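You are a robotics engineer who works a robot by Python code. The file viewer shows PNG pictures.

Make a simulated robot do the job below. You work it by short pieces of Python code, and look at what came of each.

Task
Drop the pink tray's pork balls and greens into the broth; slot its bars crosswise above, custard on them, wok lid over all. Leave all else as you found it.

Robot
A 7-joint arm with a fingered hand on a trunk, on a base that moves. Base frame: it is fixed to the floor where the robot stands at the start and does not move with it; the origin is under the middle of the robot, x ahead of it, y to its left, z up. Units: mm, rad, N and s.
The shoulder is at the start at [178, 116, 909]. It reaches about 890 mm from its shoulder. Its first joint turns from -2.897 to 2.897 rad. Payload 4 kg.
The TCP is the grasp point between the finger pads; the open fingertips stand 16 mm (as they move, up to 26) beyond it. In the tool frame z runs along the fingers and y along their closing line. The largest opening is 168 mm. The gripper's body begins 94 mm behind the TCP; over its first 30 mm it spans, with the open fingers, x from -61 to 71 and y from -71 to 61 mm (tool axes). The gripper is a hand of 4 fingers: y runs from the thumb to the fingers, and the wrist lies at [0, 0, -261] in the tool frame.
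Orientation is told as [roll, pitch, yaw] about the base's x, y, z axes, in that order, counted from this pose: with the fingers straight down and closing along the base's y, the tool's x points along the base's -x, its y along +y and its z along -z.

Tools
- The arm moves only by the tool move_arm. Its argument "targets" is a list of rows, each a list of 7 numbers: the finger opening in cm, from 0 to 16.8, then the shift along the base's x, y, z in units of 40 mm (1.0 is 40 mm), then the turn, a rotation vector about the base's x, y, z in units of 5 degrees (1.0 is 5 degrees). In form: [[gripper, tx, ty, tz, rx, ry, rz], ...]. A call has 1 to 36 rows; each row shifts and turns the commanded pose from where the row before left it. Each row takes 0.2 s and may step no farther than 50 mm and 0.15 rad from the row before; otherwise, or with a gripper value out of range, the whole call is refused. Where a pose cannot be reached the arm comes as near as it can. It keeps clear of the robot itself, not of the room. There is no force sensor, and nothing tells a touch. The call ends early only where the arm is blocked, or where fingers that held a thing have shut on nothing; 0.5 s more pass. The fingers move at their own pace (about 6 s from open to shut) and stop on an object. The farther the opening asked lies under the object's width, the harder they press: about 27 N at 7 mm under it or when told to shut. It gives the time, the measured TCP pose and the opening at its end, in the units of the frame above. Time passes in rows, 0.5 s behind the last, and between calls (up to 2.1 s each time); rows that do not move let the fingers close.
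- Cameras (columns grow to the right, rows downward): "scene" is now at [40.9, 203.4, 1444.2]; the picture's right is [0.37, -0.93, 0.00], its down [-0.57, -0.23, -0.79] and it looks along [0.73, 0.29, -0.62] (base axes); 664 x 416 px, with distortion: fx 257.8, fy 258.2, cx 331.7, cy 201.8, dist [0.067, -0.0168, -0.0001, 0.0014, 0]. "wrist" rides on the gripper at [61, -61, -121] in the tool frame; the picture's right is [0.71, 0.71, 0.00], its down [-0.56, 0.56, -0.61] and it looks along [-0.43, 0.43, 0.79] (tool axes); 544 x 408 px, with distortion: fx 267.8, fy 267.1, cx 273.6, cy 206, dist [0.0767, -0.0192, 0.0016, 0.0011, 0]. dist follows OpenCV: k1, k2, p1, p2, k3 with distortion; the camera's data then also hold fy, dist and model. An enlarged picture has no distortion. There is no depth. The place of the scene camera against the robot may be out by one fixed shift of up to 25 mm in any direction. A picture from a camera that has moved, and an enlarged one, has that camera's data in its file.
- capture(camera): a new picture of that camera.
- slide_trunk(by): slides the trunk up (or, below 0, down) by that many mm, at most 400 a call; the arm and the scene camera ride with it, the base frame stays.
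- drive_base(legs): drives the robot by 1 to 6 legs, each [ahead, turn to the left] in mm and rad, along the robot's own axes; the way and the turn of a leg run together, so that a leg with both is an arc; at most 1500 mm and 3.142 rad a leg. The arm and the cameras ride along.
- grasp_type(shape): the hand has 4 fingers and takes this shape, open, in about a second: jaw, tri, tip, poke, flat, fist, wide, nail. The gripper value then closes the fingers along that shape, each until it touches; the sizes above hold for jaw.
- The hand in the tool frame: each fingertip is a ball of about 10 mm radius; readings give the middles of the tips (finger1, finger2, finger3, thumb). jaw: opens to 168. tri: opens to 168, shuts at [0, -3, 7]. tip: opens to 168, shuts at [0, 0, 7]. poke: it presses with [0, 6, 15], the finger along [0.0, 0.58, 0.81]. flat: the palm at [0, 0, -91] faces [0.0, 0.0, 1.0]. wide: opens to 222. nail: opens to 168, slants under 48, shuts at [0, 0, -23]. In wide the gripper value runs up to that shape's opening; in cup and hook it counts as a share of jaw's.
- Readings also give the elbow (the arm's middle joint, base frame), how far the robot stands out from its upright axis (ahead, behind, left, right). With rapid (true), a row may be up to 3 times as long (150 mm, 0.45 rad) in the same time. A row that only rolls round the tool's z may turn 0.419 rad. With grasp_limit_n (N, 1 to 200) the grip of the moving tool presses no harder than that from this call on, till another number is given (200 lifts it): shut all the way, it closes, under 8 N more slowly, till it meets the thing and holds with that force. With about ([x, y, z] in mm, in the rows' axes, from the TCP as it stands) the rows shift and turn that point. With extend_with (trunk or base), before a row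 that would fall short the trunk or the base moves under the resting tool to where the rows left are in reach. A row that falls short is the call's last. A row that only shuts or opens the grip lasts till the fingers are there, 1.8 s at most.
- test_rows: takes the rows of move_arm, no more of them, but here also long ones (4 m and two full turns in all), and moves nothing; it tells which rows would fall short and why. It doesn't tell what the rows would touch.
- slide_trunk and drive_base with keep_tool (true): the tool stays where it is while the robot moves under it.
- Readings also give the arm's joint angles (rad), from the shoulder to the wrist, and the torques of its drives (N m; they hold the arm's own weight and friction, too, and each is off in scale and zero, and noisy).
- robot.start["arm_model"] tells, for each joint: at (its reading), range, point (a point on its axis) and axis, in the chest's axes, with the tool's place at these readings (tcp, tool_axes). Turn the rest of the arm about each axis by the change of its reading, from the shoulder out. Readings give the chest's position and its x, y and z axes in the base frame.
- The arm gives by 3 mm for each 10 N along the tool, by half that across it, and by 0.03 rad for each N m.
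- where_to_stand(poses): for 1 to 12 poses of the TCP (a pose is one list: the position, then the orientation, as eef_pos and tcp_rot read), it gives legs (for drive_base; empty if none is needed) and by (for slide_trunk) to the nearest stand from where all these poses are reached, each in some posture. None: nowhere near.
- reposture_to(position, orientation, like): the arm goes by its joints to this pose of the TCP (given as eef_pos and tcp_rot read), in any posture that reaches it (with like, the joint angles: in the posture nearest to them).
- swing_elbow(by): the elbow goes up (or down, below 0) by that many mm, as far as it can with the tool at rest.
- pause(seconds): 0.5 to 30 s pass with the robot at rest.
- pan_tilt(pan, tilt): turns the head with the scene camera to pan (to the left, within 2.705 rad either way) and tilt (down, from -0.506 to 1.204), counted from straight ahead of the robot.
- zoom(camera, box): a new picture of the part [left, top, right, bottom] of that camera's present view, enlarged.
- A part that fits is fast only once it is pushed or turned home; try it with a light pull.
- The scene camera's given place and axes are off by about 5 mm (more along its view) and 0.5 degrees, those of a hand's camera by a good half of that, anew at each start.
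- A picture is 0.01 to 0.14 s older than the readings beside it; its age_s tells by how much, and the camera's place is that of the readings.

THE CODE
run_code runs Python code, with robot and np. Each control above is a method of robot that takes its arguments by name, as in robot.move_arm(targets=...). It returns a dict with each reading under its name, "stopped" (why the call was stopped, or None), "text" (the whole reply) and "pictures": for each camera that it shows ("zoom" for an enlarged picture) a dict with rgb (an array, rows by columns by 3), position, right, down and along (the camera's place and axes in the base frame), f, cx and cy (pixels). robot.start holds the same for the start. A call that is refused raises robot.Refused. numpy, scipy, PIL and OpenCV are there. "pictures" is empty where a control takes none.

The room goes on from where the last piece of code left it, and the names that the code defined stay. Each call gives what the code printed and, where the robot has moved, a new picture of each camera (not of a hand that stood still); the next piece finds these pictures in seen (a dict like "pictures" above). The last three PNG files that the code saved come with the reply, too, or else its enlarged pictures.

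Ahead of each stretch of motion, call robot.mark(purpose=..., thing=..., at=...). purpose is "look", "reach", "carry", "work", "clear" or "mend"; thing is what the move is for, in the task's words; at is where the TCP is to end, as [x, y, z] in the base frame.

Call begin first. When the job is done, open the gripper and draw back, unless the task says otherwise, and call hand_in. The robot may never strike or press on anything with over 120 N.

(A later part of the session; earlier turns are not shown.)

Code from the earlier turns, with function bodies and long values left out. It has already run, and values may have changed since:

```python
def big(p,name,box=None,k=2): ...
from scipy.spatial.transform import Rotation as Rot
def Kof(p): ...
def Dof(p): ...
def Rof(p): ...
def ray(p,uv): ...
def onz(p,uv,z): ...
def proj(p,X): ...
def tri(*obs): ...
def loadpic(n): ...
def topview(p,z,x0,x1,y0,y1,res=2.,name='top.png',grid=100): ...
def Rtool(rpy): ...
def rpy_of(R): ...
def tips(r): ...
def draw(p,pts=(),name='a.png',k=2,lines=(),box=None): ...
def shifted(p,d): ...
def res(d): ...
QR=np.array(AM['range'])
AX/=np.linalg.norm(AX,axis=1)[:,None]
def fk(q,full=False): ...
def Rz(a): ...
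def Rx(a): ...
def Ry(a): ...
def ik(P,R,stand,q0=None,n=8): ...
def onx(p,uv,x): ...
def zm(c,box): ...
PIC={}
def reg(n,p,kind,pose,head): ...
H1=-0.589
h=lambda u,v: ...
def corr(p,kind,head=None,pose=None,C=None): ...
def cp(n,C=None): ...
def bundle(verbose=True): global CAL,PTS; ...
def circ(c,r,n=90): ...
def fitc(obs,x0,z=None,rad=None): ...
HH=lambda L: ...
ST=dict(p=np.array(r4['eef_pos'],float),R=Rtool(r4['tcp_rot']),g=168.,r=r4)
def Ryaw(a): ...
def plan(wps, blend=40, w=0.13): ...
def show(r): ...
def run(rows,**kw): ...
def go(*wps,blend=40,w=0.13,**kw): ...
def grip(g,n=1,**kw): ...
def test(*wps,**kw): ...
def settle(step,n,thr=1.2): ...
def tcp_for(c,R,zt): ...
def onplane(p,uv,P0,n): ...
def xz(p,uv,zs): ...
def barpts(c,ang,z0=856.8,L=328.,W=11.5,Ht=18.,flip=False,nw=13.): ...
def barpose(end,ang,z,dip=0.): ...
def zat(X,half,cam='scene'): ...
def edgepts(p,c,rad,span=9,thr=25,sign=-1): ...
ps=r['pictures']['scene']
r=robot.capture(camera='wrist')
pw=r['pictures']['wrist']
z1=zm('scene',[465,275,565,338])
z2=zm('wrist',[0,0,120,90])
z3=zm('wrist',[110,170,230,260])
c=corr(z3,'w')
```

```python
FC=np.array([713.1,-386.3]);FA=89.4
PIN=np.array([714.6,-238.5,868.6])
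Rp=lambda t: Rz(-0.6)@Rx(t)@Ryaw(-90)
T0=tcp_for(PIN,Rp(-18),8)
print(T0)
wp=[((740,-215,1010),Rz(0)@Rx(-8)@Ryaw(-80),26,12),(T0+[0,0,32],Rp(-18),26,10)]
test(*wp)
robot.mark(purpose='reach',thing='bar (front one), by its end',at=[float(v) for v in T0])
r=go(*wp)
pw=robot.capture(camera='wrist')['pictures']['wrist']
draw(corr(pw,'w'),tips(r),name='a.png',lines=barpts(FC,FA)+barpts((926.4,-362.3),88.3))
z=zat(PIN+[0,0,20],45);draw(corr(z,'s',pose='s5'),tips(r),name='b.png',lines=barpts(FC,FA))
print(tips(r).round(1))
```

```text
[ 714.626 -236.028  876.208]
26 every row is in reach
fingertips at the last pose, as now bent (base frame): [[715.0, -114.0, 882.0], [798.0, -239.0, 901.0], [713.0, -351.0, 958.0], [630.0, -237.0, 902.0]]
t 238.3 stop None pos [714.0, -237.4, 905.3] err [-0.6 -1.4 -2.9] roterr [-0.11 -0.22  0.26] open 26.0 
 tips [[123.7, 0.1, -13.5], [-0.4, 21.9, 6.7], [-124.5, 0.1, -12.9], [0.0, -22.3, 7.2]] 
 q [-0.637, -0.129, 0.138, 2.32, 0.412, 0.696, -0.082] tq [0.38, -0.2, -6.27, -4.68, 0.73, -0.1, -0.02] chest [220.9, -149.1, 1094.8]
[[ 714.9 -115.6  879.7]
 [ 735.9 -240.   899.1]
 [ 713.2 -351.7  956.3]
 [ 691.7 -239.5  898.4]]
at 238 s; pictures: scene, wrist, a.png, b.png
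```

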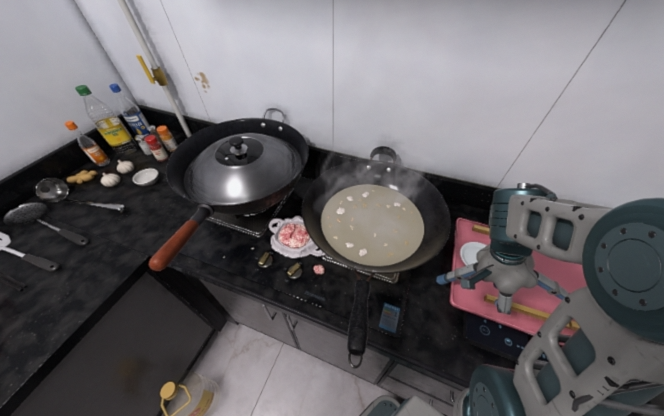

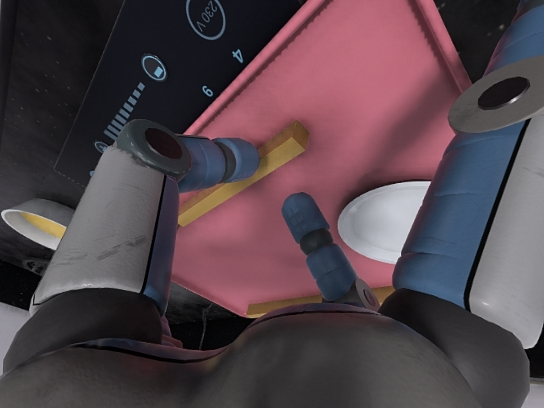

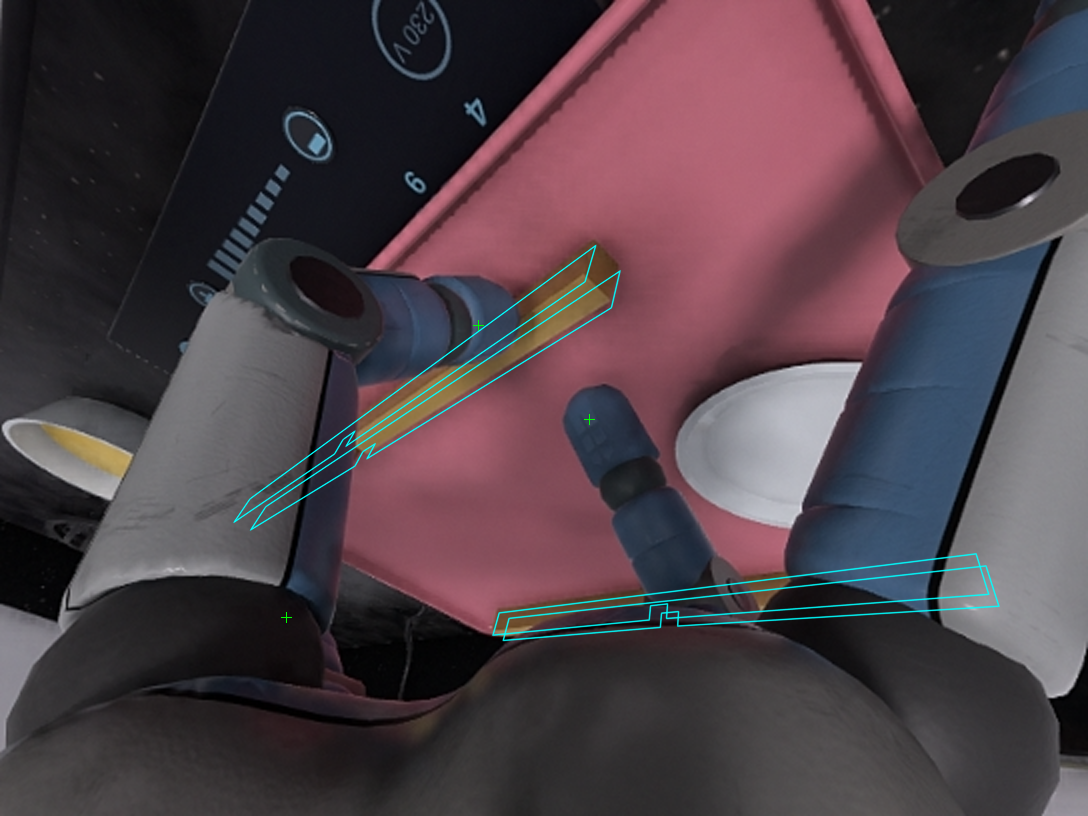

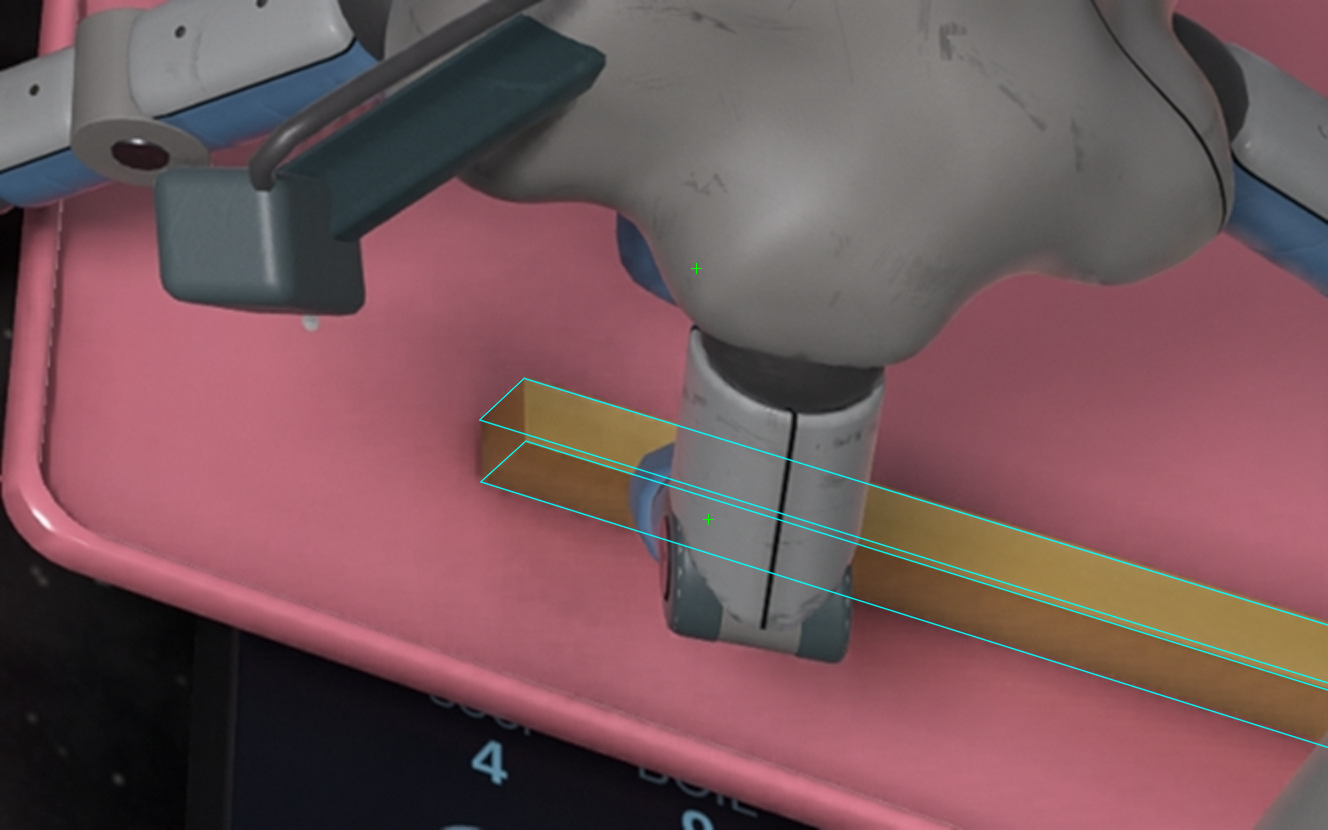

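```python
PIN=np.array([714.6,-236.5,868.5])
off=np.array([0.8,1.2,2.0])
T0=tcp_for(PIN,Rp(-10),7.3)+off
r=go((T0,Rp(-10),26,9))
print(tips(r).round(1))
r=grip(0,1,grasp_limit_n=6)
print(tips(r).round(1))
z=zat(PIN+[0,20,10],55);draw(corr(z,'s',pose='s5'),tips(r),name='b.png',lines=barpts(FC,FA))
z=zm('wrist',[190,110,370,245]);draw(corr(z,'w'),tips(r),name='a.png',lines=barpts(FC,FA))
```

```text
t 239.9 stop None pos [715.0, -234.2, 877.4] err [-0.4 -0.2 -0.3] roterr [ 0.14 -0.06  0.2 ] open 26.0 
 tips [[123.7, 0.1, -13.5], [-0.4, 21.9, 6.7], [-124.5, 0.1, -12.9], [0.0, -22.3, 7.2]] 
 q [-0.557, -0.086, 0.187, 2.334, 0.213, 0.62, -0.065] tq [0.53, 0.2, -6.67, -4.42, 0.27, 0.03, -0.09] chest [220.8, -149.3, 1094.8]
[[ 716.  -110.   869.5]
 [ 736.9 -235.9  870.9]
 [ 714.2 -354.7  911.4]
 [ 692.7 -235.3  870.3]]
t 241.4 stop None pos [715.1, -234.0, 877.3] err [-0.3  0.  -0.4] roterr [ 0.14 -0.06  0.2 ] open 10.3 
 tips [[113.9, -0.1, -3.5], [-0.4, 12.7, 6.3], [-114.6, 0.0, -4.7], [0.5, -12.9, 6.0]] 
 q [-0.557, -0.086, 0.187, 2.334, 0.213, 0.62, -0.066] tq [0.2, -0.03, -6.73, -4.61, 0.36, 0.05, -0.04] chest [220.9, -149.1, 1094.8]
[[ 715.8 -121.2  861.3]
 [ 727.8 -235.6  871.2]
 [ 714.3 -346.1  901.5]
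 [ 702.2 -234.4  871.3]]
at 241 s; pictures: scene, wrist, b.png, a.png
```

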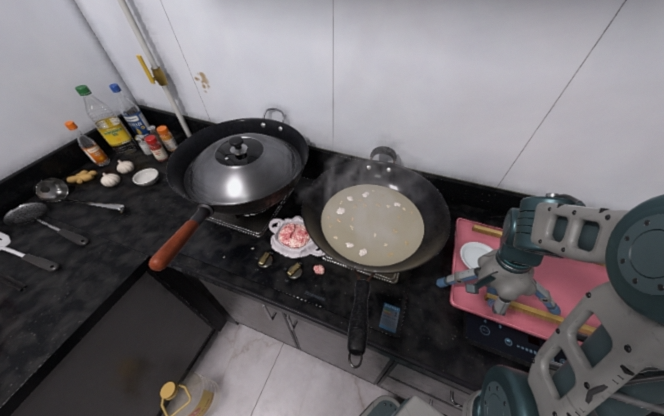

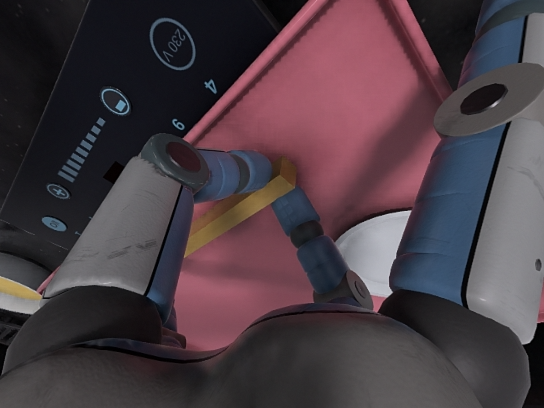

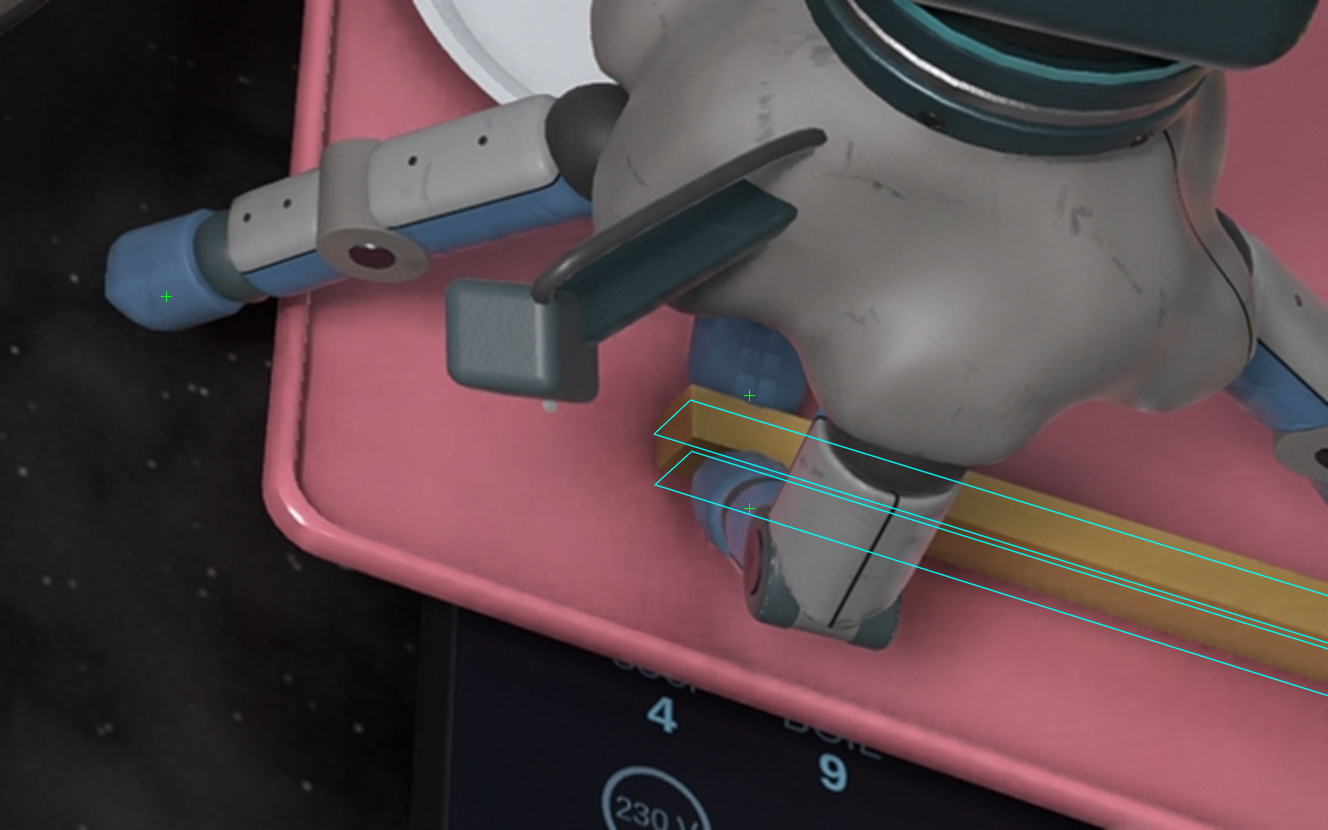

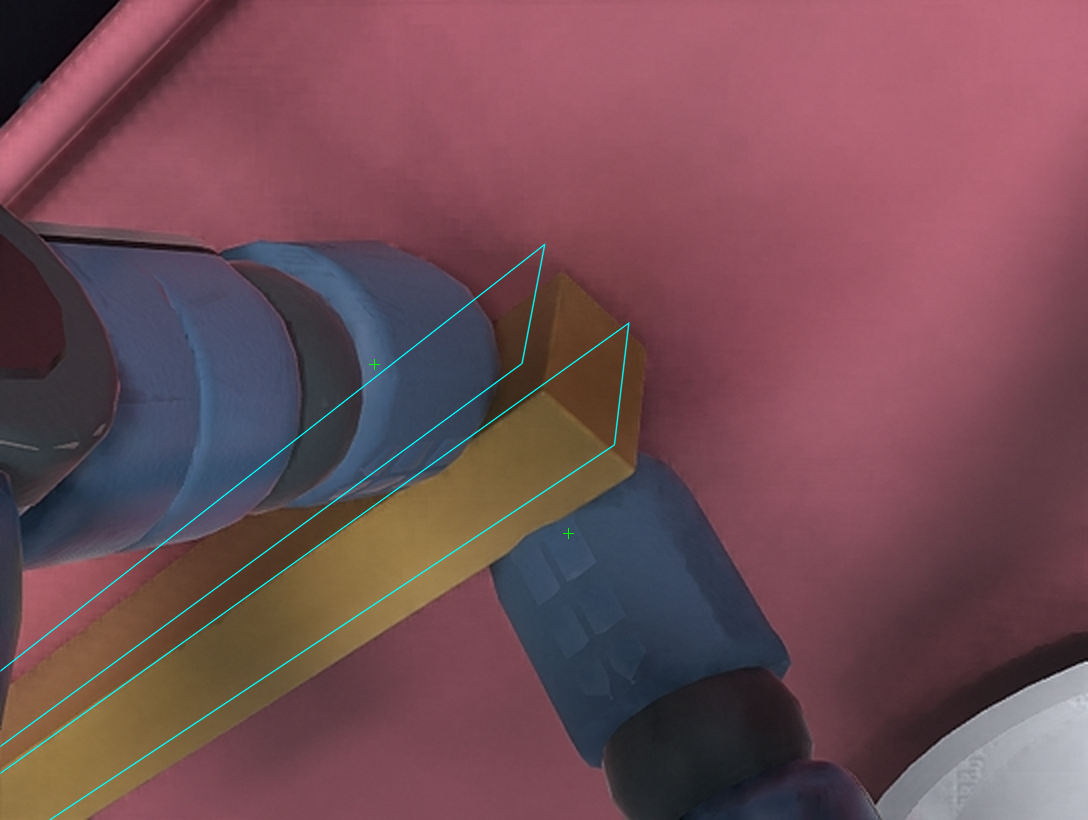

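```python
r=run([[0,0,0,-2.9/40,0,0,0]],grasp_limit_n=1.5)
print(tips(r).round(1))
z=zm('wrist',[190,110,370,245]);draw(corr(z,'w'),tips(r),name='a.png',lines=barpts(FC,FA))
```

```text
t 242.1 stop None pos [714.9, -234.2, 876.3] err [-0.5 -0.2  1.5] roterr [ 0.14 -0.06  0.2 ] open 9.6 
 tips [[110.4, 0.0, -2.2], [0.4, 14.0, 5.3], [-107.4, -0.4, -1.0], [0.5, -12.9, 6.0]] 
 q [-0.557, -0.086, 0.188, 2.339, 0.211, 0.613, -0.063] tq [0.64, -0.08, -5.96, -4.23, 0.14, 0.07, -0.07] chest [220.8, -149.1, 1094.8]
[[ 715.7 -125.1  859.6]
 [ 728.9 -234.8  871. ]
 [ 713.7 -339.8  895.7]
 [ 702.  -234.6  870.3]]
at 242 s; pictures: scene, wrist, a.png
```

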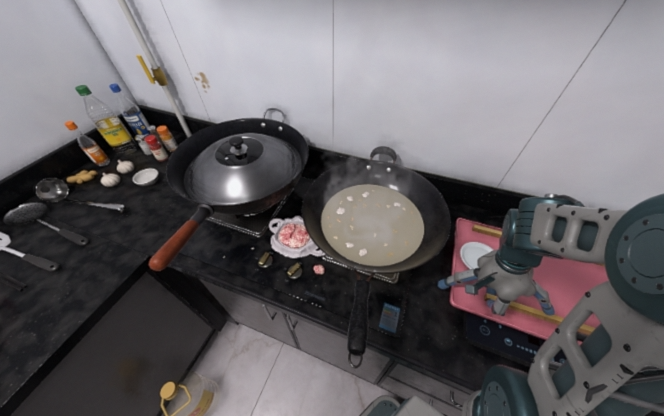

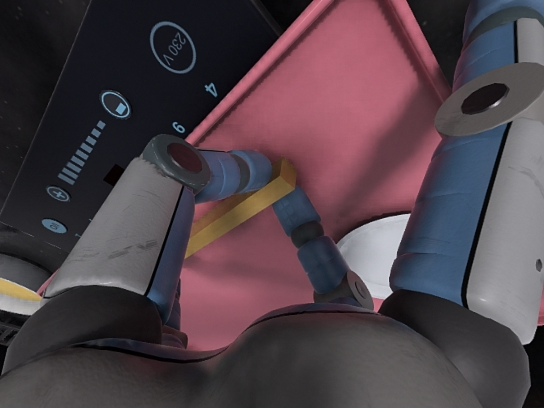

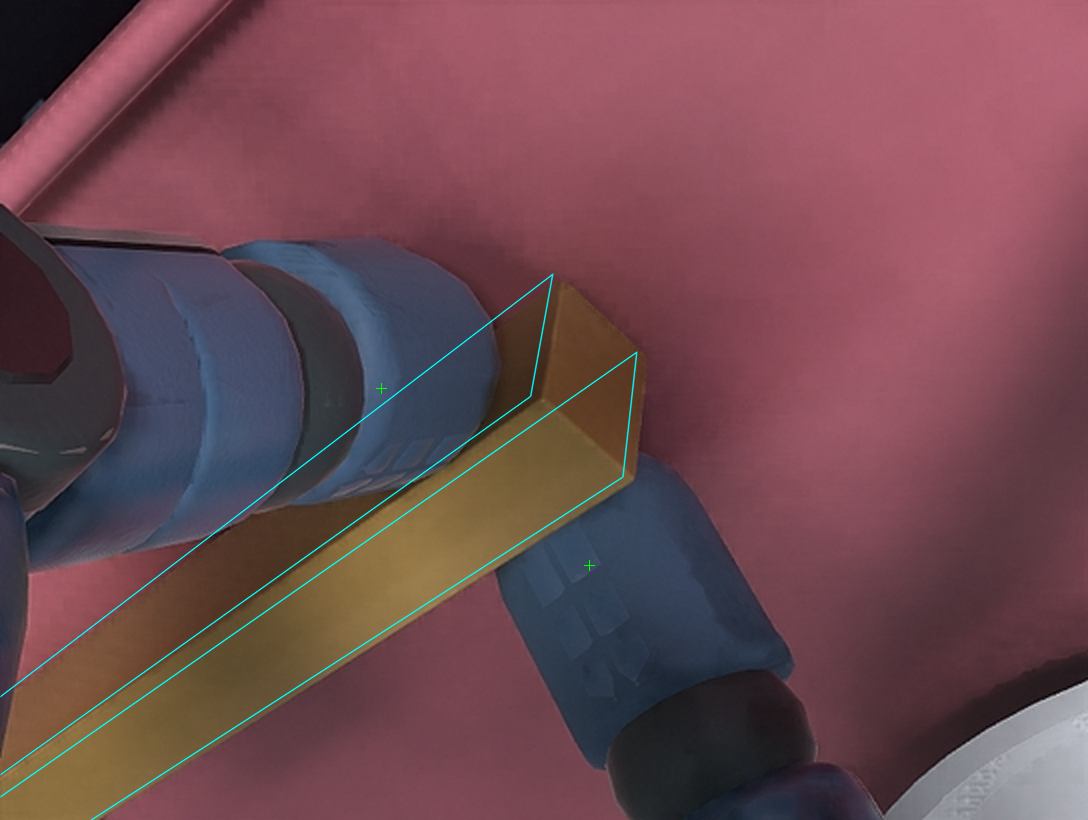

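```python
zb0=z
robot.mark(purpose='work',thing='bar (front one): turn it over, notch down',at=[715,-520,880])
r=go(((715.4,-228,947),Rp(-8),0,14),grasp_limit_n=6)
T=tips(r);print(T.round(1))
def bar3(pin,ang,d_end=12.3,d_top=4.3,yaw=-0.6):
    # bar pivoted about x by ang (deg) round the pinch; at ang 0 it runs to -y, notch up
    Ls=barpts((0,-(164-d_end)),90,z0=-(18-d_top))
    return [np.array(pin)+L@(Rz(yaw)@Rx(ang)).T for L in Ls]
pin=(T[1]+T[3])/2;a=np.degrees(np.arcsin((pin[2]-870.5)/315.7));print(pin,a)
z=zm('wrist',[160,110,370,280]);draw(corr(z,'w'),T,name='a.png',lines=bar3(pin,a))
z=zat((715,-340,900),90);draw(corr(z,'s',pose='s5'),T,name='b.png',lines=bar3(pin,a))
```

```text
t 244.0 stop None pos [715.4, -226.7, 946.4] err [ 0.   1.3 -0.6] roterr [-0.02  0.17  0.34] open 9.2 
 tips [[97.4, 0.8, 4.3], [0.1, 13.6, 6.2], [-97.7, 0.7, 5.1], [0.5, -12.9, 6.0]] 
 q [-0.55, -0.091, -0.002, 2.253, 0.227, 0.89, -0.12] tq [0.11, -0.09, -5.58, -5.97, 0.36, 0.18, -0.09] chest [221.0, -149.1, 1094.8]
[[ 716.6 -130.9  928.5]
 [ 729.  -227.5  940.2]
 [ 715.7 -324.2  955. ]
 [ 702.5 -227.   940.4]]
[ 715.729 -227.256  940.317] 12.776540837234753
at 244 s; pictures: scene, wrist, a.png, b.png
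```

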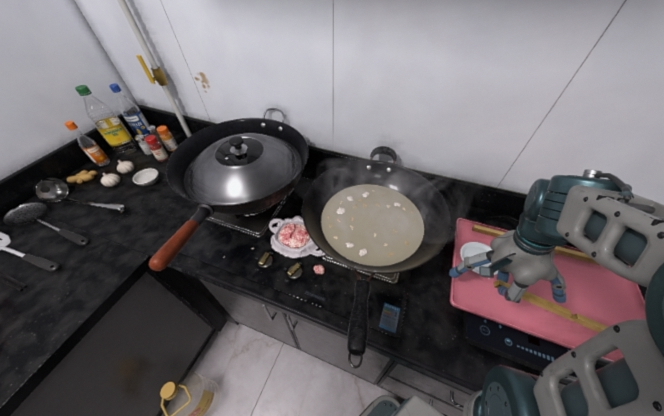

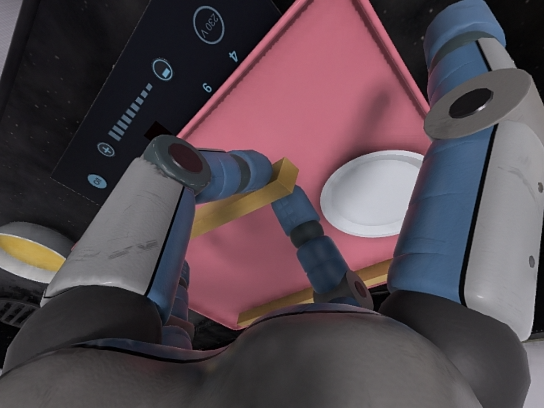

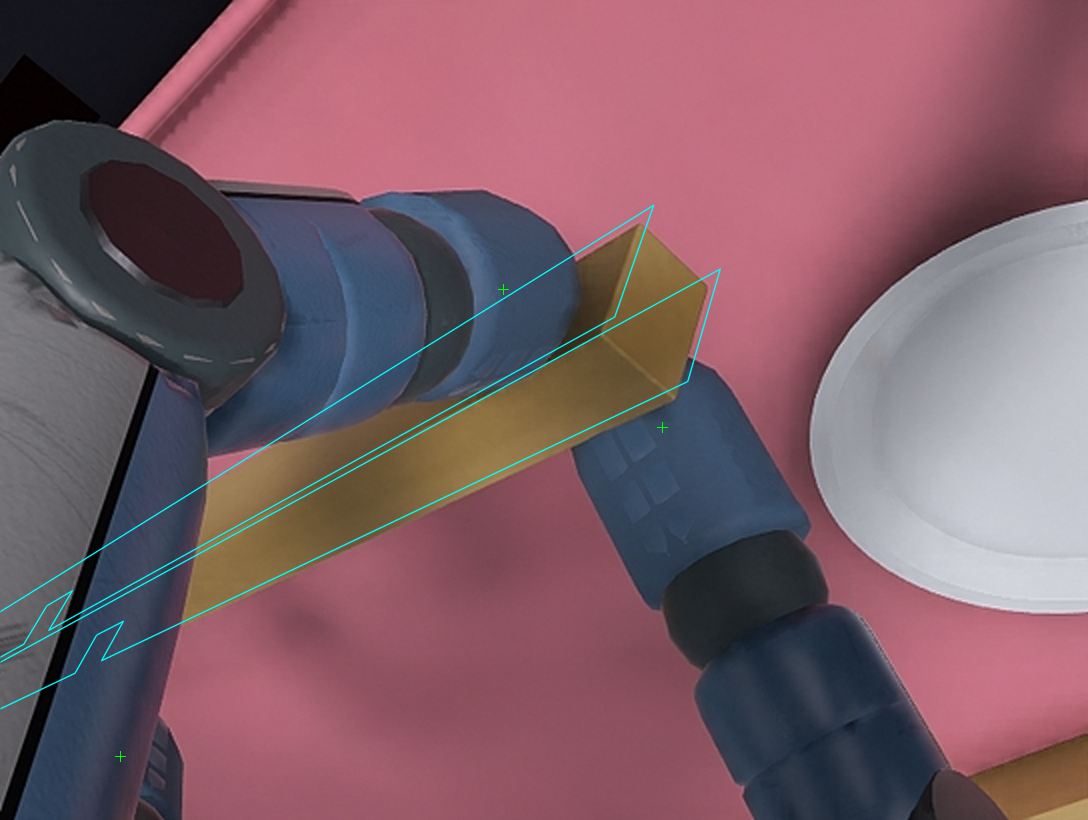

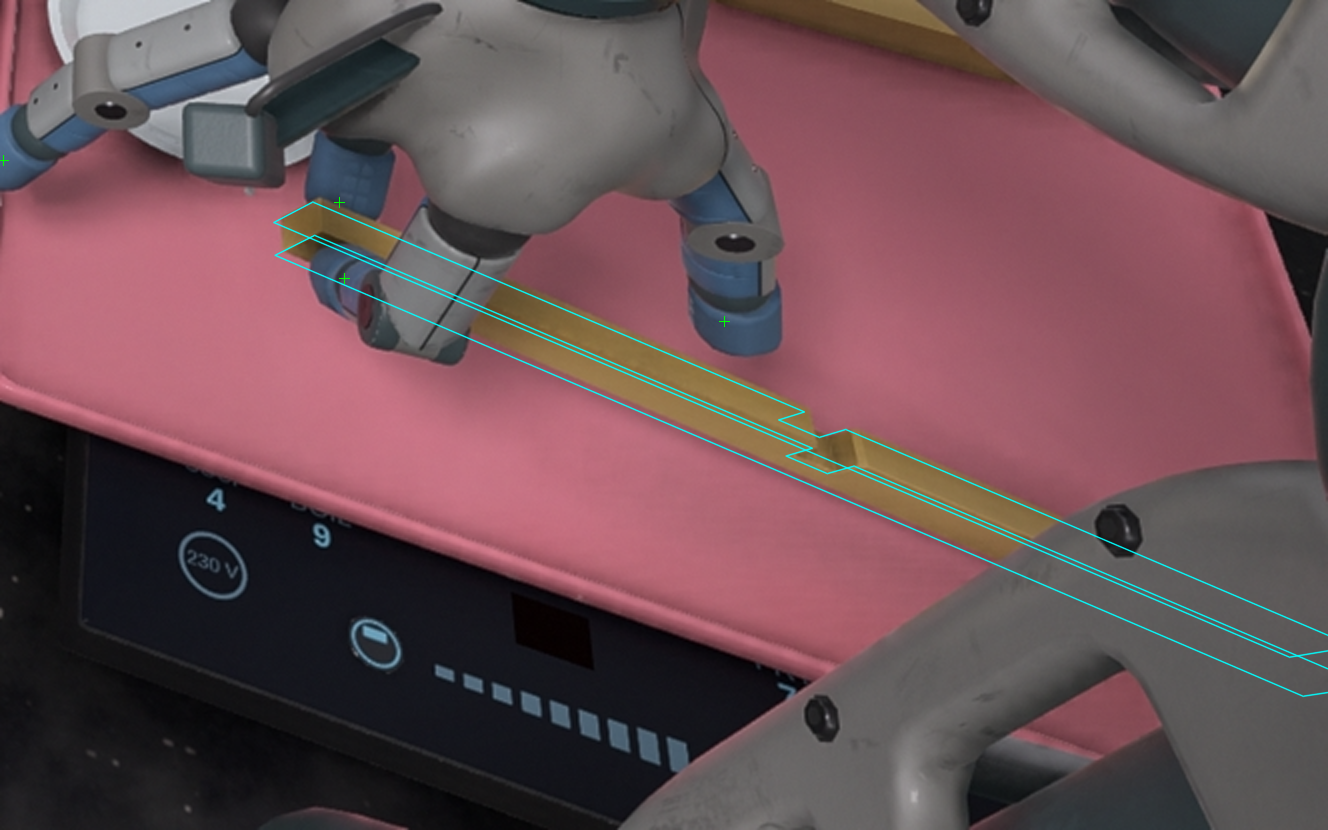

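```python
wp=[((716,-215,1110),Rp(-8),0,24),(tcp_for((716,-208,1166),Rp(2),6),Rp(2),0,12),(tcp_for((716,-215,1181),Rp(28),6),Rp(28),0,5)]
test(*wp,w=0.09)
r=go(*wp,w=0.09)
T=tips(r);print(T.round(1));pin=(T[1]+T[3])/2
z=zm('wrist',[160,110,400,290]);draw(corr(z,'w'),T,name='a.png',lines=bar3(pin,90))
z=zat((715,-215,1040),130);draw(corr(z,'s',pose='s5'),T,name='b.png',lines=bar3(pin,90))
```

```text
19 would fall short: row 10, 11, 12, 13 (row 10: joint 5 at its end (1 is at the shoulder); short by 10.0 mm and 0.017 rad; no clear posture reaches the last pose from here; it does with the base 300.0 mm ahead and 0.0 to the left; it does with the tool turned by [-0.192, -0.157, -0.087] rad about the base axes; with extend_with the robot looks for a place from which the rows are in reach)
fingertips at the last pose, as now bent (base frame): [[717.0, -130.0, 1229.0], [729.0, -215.0, 1181.0], [715.0, -302.0, 1136.0], [703.0, -215.0, 1181.0]]
t 246.3 stop None pos [716.2, -211.6, 1126.4] err [  0.2   6.2 -59.9] roterr [-33.04  -0.05   0.11] open 9.3 
 tips [[97.4, 0.8, 4.3], [0.1, 13.6, 6.2], [-97.7, 0.7, 5.1], [0.5, -12.9, 6.0]] 
 q [-0.784, 0.066, 0.068, 1.517, 1.464, 1.484, -1.33] tq [0.95, 0.68, -6.11, -5.39, 0.13, -0.63, -0.05] chest [221.0, -148.6, 1094.2]
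[[ 717.7 -115.  1113.6]
 [ 729.8 -212.1 1120.3]
 [ 716.2 -309.4 1129.9]
 [ 703.3 -211.5 1120.3]]
at 246 s; pictures: scene, wrist, a.png, b.png
```

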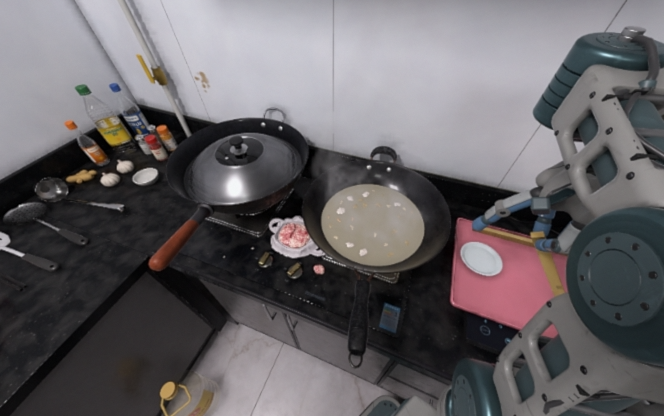

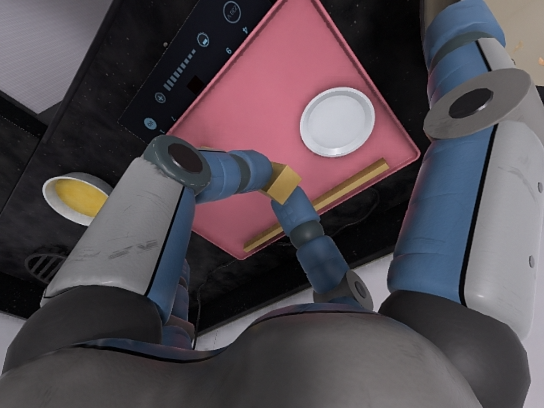

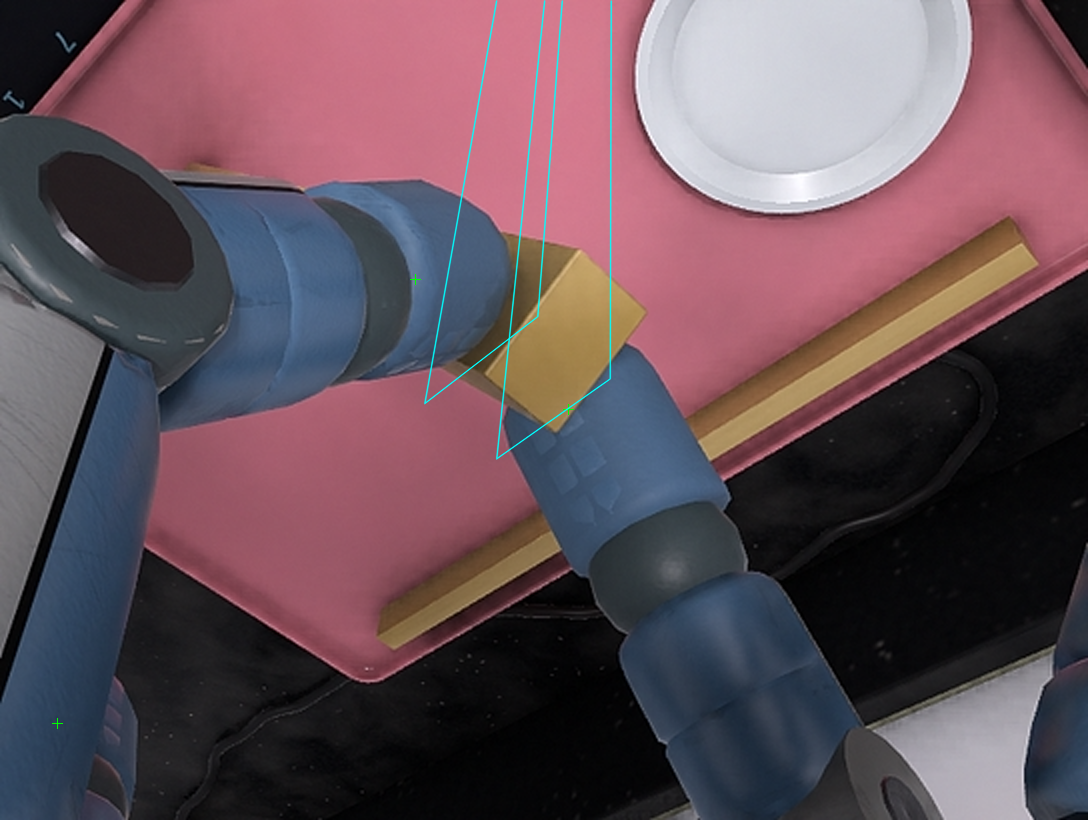

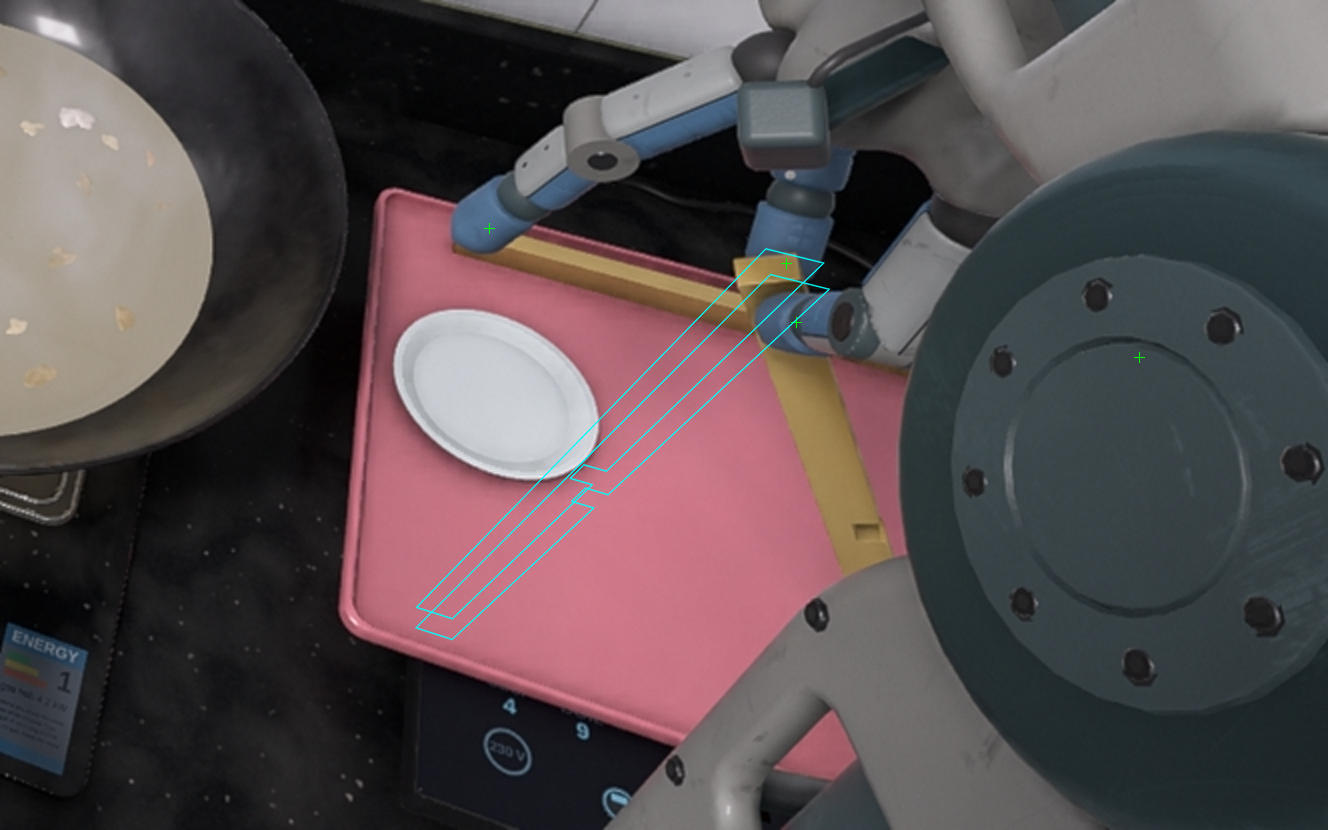

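```python
print(r['text'])
ST['p']=np.array(r['eef_pos'],float);ST['R']=Rtool(r['tcp_rot'])
STAND=(221.0,-148.8,-0.589,1094.5)
qn=np.array(r['joint angles'])
print(fk(qn,True)[2].round(0)); print(AX)
for lane in(716,745):
  for lam in(0,15,25,35):
    for t in(0,25):
        R=Ry(-lam)@Rp(t);pin_=np.array([lane,-205,857])+Ry(-lam)@np.array([0,0,322.])
        e,q=ik(tcp_for(pin_,R,6),R,STAND,q0=[-0.6,0,0,1.6,0,1.2,0]);print(lane,lam,t,pin_.round(0),R[:,2].round(2),e,q.round(2))
```

```text
time_s: 246.3
eef_pos: [716.2, -211.6, 1126.4]
tcp_rot: [0.006, -0.088, -1.578]
opening: 9.3
shape: tip
fingertips: [[97.4, 0.8, 4.3], [0.1, 13.6, 6.2], [-97.7, 0.7, 5.1], [0.5, -12.9, 6.0]]
joint angles: [-0.784, 0.066, 0.068, 1.517, 1.464, 1.484, -1.33]
joint torques: [0.95, 0.68, -6.11, -5.39, 0.13, -0.63, -0.05]
elbow: [486.4, -144.0, 1354.4]
out of reach, approached as far as the arm can: row 10 (row 10: joint 5 at its end (1 is at the shoulder); short by 10.0 mm and 0.017 rad)
joints allow a turn about the tool's z of: [4.363, -1.92]
trunk travel left (down, up): [-578.0, 12.0]
robot x, y, heading: [222.9, -150.8, -0.589]
stands out: [516.0, 261.0, 344.0, 267.0]
chest position: [221.0, -148.6, 1094.2]
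chest axes: [[0.8311, -0.5561, 0.0001], [0.5561, 0.8311, -0.0006], [0.0003, 0.0006, 1.0]]
head pan, tilt: [0.92, 0.848]
[[  60.   -0. -160.]
 [ 178.  117.  -80.]
 [ 178.  117.    0.]
 [ 218.  152.  259.]
 [ 378.  292.  292.]
 [ 433.  241.  292.]
 [ 436.  236.  222.]]
[[ 0.     0.    -1.   ]
 [ 0.     0.    -1.   ]
 [-0.702  0.712  0.   ]
 [-0.702  0.712  0.   ]
 [ 0.282  0.278 -0.918]
 [-0.702  0.712  0.   ]
 [ 0.     0.    -1.   ]]
716 0 0 [ 716. -205. 1179.] [ 0.  0. -1.] 0.0 [-0.55  0.02 -0.12  1.51 -0.    1.75 -0.05]
716 0 25 [ 716. -205. 1179.] [ 0.    0.42 -0.91] 1.4 [ 0.22 -0.98  0.26  1.11  1.32  2.01 -1.08]
716 15 0 [ 633. -205. 1168.] [ 0.26  0.   -0.97] 0.0 [-0.47 -0.12 -0.69  2.01  0.05  1.56 -0.04]
716 15 25 [ 633. -205. 1168.] [ 0.24  0.42 -0.87] 0.0 [ 0.4  -0.64 -0.23  1.77 -1.47  1.07  1.08]
716 25 0 [ 580. -205. 1149.] [ 0.42  0.   -0.91] 0.0 [-0.47 -0.12 -1.1   2.27  0.05  1.54 -0.03]
716 25 25 [ 580. -205. 1149.] [ 0.39  0.42 -0.82] 0.0 [ 0.53 -0.64 -0.6   2.17 -1.3   0.96  0.75]
716 35 0 [ 531. -205. 1121.] [ 0.57  0.   -0.82] 0.0 [-0.2  -0.36 -1.47  2.45 -0.55  1.54  0.54]
716 35 25 [ 531. -205. 1121.] [ 0.52  0.42 -0.74] 0.0 [ 0.79 -0.84 -0.88  2.48 -1.19  0.82  0.5 ]
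745 0 0 [ 745. -205. 1179.] [ 0.  0. -1.] 0.0 [-0.55  0.02 -0.01  1.39 -0.    1.76 -0.04]
745 0 25 [ 745. -205. 1179.] [ 0.    0.42 -0.91] 4.5 [ 0.1  -0.82  0.31  1.04  1.24  2.01 -1.05]
745 15 0 [ 662. -205. 1168.] [ 0.26  0.   -0.97] 0.0 [-0.46 -0.14 -0.59  1.96  0.02  1.51 -0.01]
745 15 25 [ 662. -205. 1168.] [ 0.24  0.42 -0.87] 0.0 [ 0.32 -0.55 -0.16  1.7  -1.47  1.07  1.07]
745 25 0 [ 609. -205. 1149.] [ 0.42  0.   -0.91] 0.0 [-0.46 -0.14 -0.99  2.25  0.02  1.45 -0.01]
745 25 25 [ 609. -205. 1149.] [ 0.39  0.42 -0.82] 0.0 [ 0.42 -0.54 -0.55  2.14 -1.27  0.95  0.7 ]
745 35 0 [ 560. -205. 1121.] [ 0.57  0.   -0.82] 0.0 [-0.35 -0.2  -1.43  2.48 -0.2   1.48  0.19]
745 35 25 [ 560. -205. 1121.] [ 0.52  0.42 -0.74] 0.0 [ 0.66 -0.73 -0.84  2.47 -1.14  0.81  0.47]
at 246 s; pictures: none, as the robot has not moved
```

```python
def ok(rows):
    good=True
    t=robot.test_rows(targets=rows[:36])['text'].split('\n')[0];print(len(rows),t)
    return t.startswith('every row')
def run(rows,check=True,**kw):
    for i in range(0,len(rows),36):
        ch=rows[i:i+36]
        if check and any(any(abs(x)>1e-9 for x in a[1:]) for a in ch) and not ok(ch): raise RuntimeError('would fall short')
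        r=robot.move_arm(targets=ch,**kw)
        for a in ch:
            ST['p']=ST['p']+40*np.array(a[1:4]);ST['R']=Rot.from_rotvec(np.radians(5*np.array(a[4:]))).as_matrix()@ST['R'];ST['g']=a[0]*10
        show(r)
        if r['stopped'] or 'out of reach' in r['text']:
            print(r['text']);ST['p']=np.array(r['eef_pos'],float);ST['R']=Rtool(r['tcp_rot']);raise RuntimeError('stopped')
    return r
ST['r']=r
print(robot.test_rows(targets=[[0,0,0,0,0,0,0]])['text'])
wp=[((716,-206,1130),Rp(0),0,10),((716,-180,1186),Rp(0),0,12)]
test(*wp,w=0.05)
wp=[((716,-200,1140),Rp(0),0,10),((716,-180,1186),Rp(0),0,12)]
test(*wp,w=0.09)
```

```text
every row is in reach
fingertips at the last pose, as now bent (base frame): [[716.0, -116.0, 1111.0], [728.0, -214.0, 1118.0], [715.0, -312.0, 1128.0], [702.0, -214.0, 1118.0]]
9 would fall short: row 4 (row 4: the arm can't take that pose from this posture; short by 12.0 mm and 0.0 rad; another posture of the arm reaches the last pose; with extend_with the robot looks for a place from which the rows are in reach)
fingertips at the last pose, as now bent (base frame): [[716.0, -84.0, 1179.0], [728.0, -182.0, 1178.0], [714.0, -280.0, 1179.0], [702.0, -182.0, 1178.0]]
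8 would fall short: row 2, 3, 4, 5, 6, 7, 8 (row 2: joint 5 at its end (1 is at the shoulder); short by 8.0 mm and 0.035 rad; another posture of the arm reaches the last pose; with extend_with the robot looks for a place from which the rows are in reach)
fingertips at the last pose, as now bent (base frame): [[716.0, -84.0, 1179.0], [728.0, -182.0, 1178.0], [714.0, -280.0, 1179.0], [702.0, -182.0, 1178.0]]
at 246 s; pictures: scene, wrist
```

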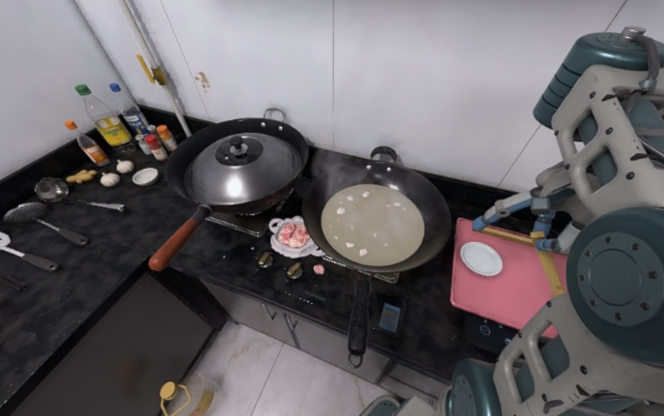

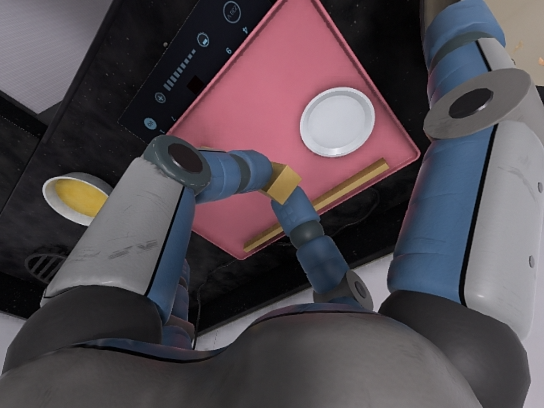

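```python
ST['p']=np.array([714.9,-213.5,1124.3]);ST['R']=Rp(-5.2)
for nm,wp,w in[('a',[((715,-210,1123),Rp(0),0,10),((716,-180,1186),Rp(0),0,14)],0.05),
 ('b',[((715,-210,1112),Rp(0),0,10),((716,-180,1186),Rp(0),0,14)],0.06),
 ('c',[((698,-210,1123),Ry(-4)@Rp(0),0,10),((716,-180,1186),Rp(0),0,14)],0.06),
 ('d',[((698,-210,1124),Ry(-4)@Rp(0),0,10),((693,-180,1186),Ry(-4)@Rp(0),0,14)],0.06)]:
    print(nm);test(*wp,w=w,blend=0)
```

```text
a
9 would fall short: row 4 (row 4: the arm can't take that pose from this posture; short by 4.0 mm and 0.0 rad; another posture of the arm reaches the last pose; with extend_with the robot looks for a place from which the rows are in reach)
fingertips at the last pose, as now bent (base frame): [[717.0, -82.0, 1182.0], [730.0, -180.0, 1180.0], [716.0, -278.0, 1181.0], [704.0, -180.0, 1180.0]]
b
10 would fall short: row 5 (row 5: the arm can't take that pose from this posture; short by 8.0 mm and 0.0 rad; another posture of the arm reaches the last pose; with extend_with the robot looks for a place from which the rows are in reach)
fingertips at the last pose, as now bent (base frame): [[718.0, -82.0, 1182.0], [730.0, -180.0, 1180.0], [716.0, -278.0, 1181.0], [704.0, -180.0, 1180.0]]
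c
9 every row is in reach
fingertips at the last pose, as now bent (base frame): [[718.0, -82.0, 1182.0], [730.0, -180.0, 1180.0], [716.0, -278.0, 1181.0], [704.0, -180.0, 1180.0]]
d
9 every row is in reach
fingertips at the last pose, as now bent (base frame): [[695.0, -82.0, 1182.0], [707.0, -180.0, 1181.0], [693.0, -278.0, 1181.0], [681.0, -180.0, 1179.0]]
at 246 s; pictures: scene, wrist
```

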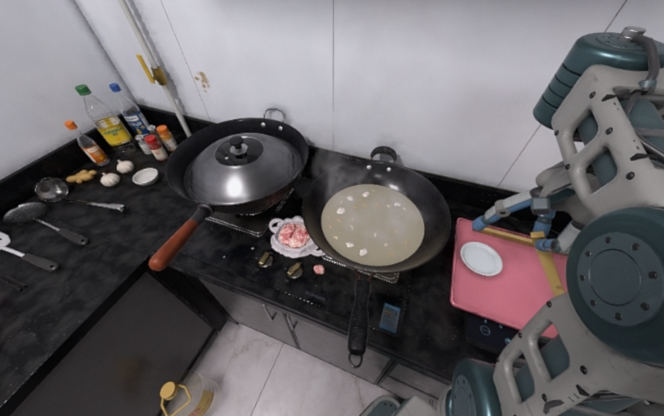

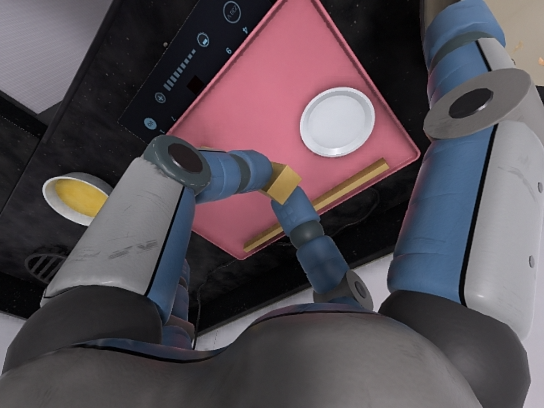

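```python
wp=[((698,-210,1123),Ry(-4)@Rp(0),0,6),((716,-180,1186),Rp(0),0,10)]
rows=plan(wp,0,0.04)
if not ok(rows): rows=plan([((698,-210,1123),Ry(-4)@Rp(0),0,10),((716,-180,1186),Rp(0),0,14)],0,0.06)
r=run(rows)
T=tips(r);print(T.round(1));pin=(T[1]+T[3])/2
zw=zm('wrist',[140,40,420,250]);draw(corr(zw,'w'),T,name='a.png',lines=bar3(pin,90))
zs=zat((715,-215,1060),130);draw(corr(zs,'s',pose='s5'),T,name='b.png',lines=bar3(pin,90))
```

```text
12 every row is in reach
12 every row is in reach
t 249.1 stop None pos [715.5, -179.4, 1185.4] err [-0.5  0.6 -0.6] roterr [-0.29 -0.23  0.02] open 9.0 
 tips [[97.4, 0.8, 4.3], [0.1, 13.6, 6.2], [-97.7, 0.7, 5.1], [0.5, -12.9, 6.0]] 
 q [-0.483, -0.176, -0.113, 1.499, -0.026, 1.754, 0.106] tq [0.79, 0.03, -5.11, -6.26, 0.12, 0.01, -0.09] chest [221.0, -149.1, 1094.6]
[[ 717.3  -82.  1180.6]
 [ 729.1 -179.5 1179.3]
 [ 715.2 -277.1 1180.8]
 [ 702.6 -178.8 1179.3]]
at 249 s; pictures: scene, wrist, a.png, b.png
```

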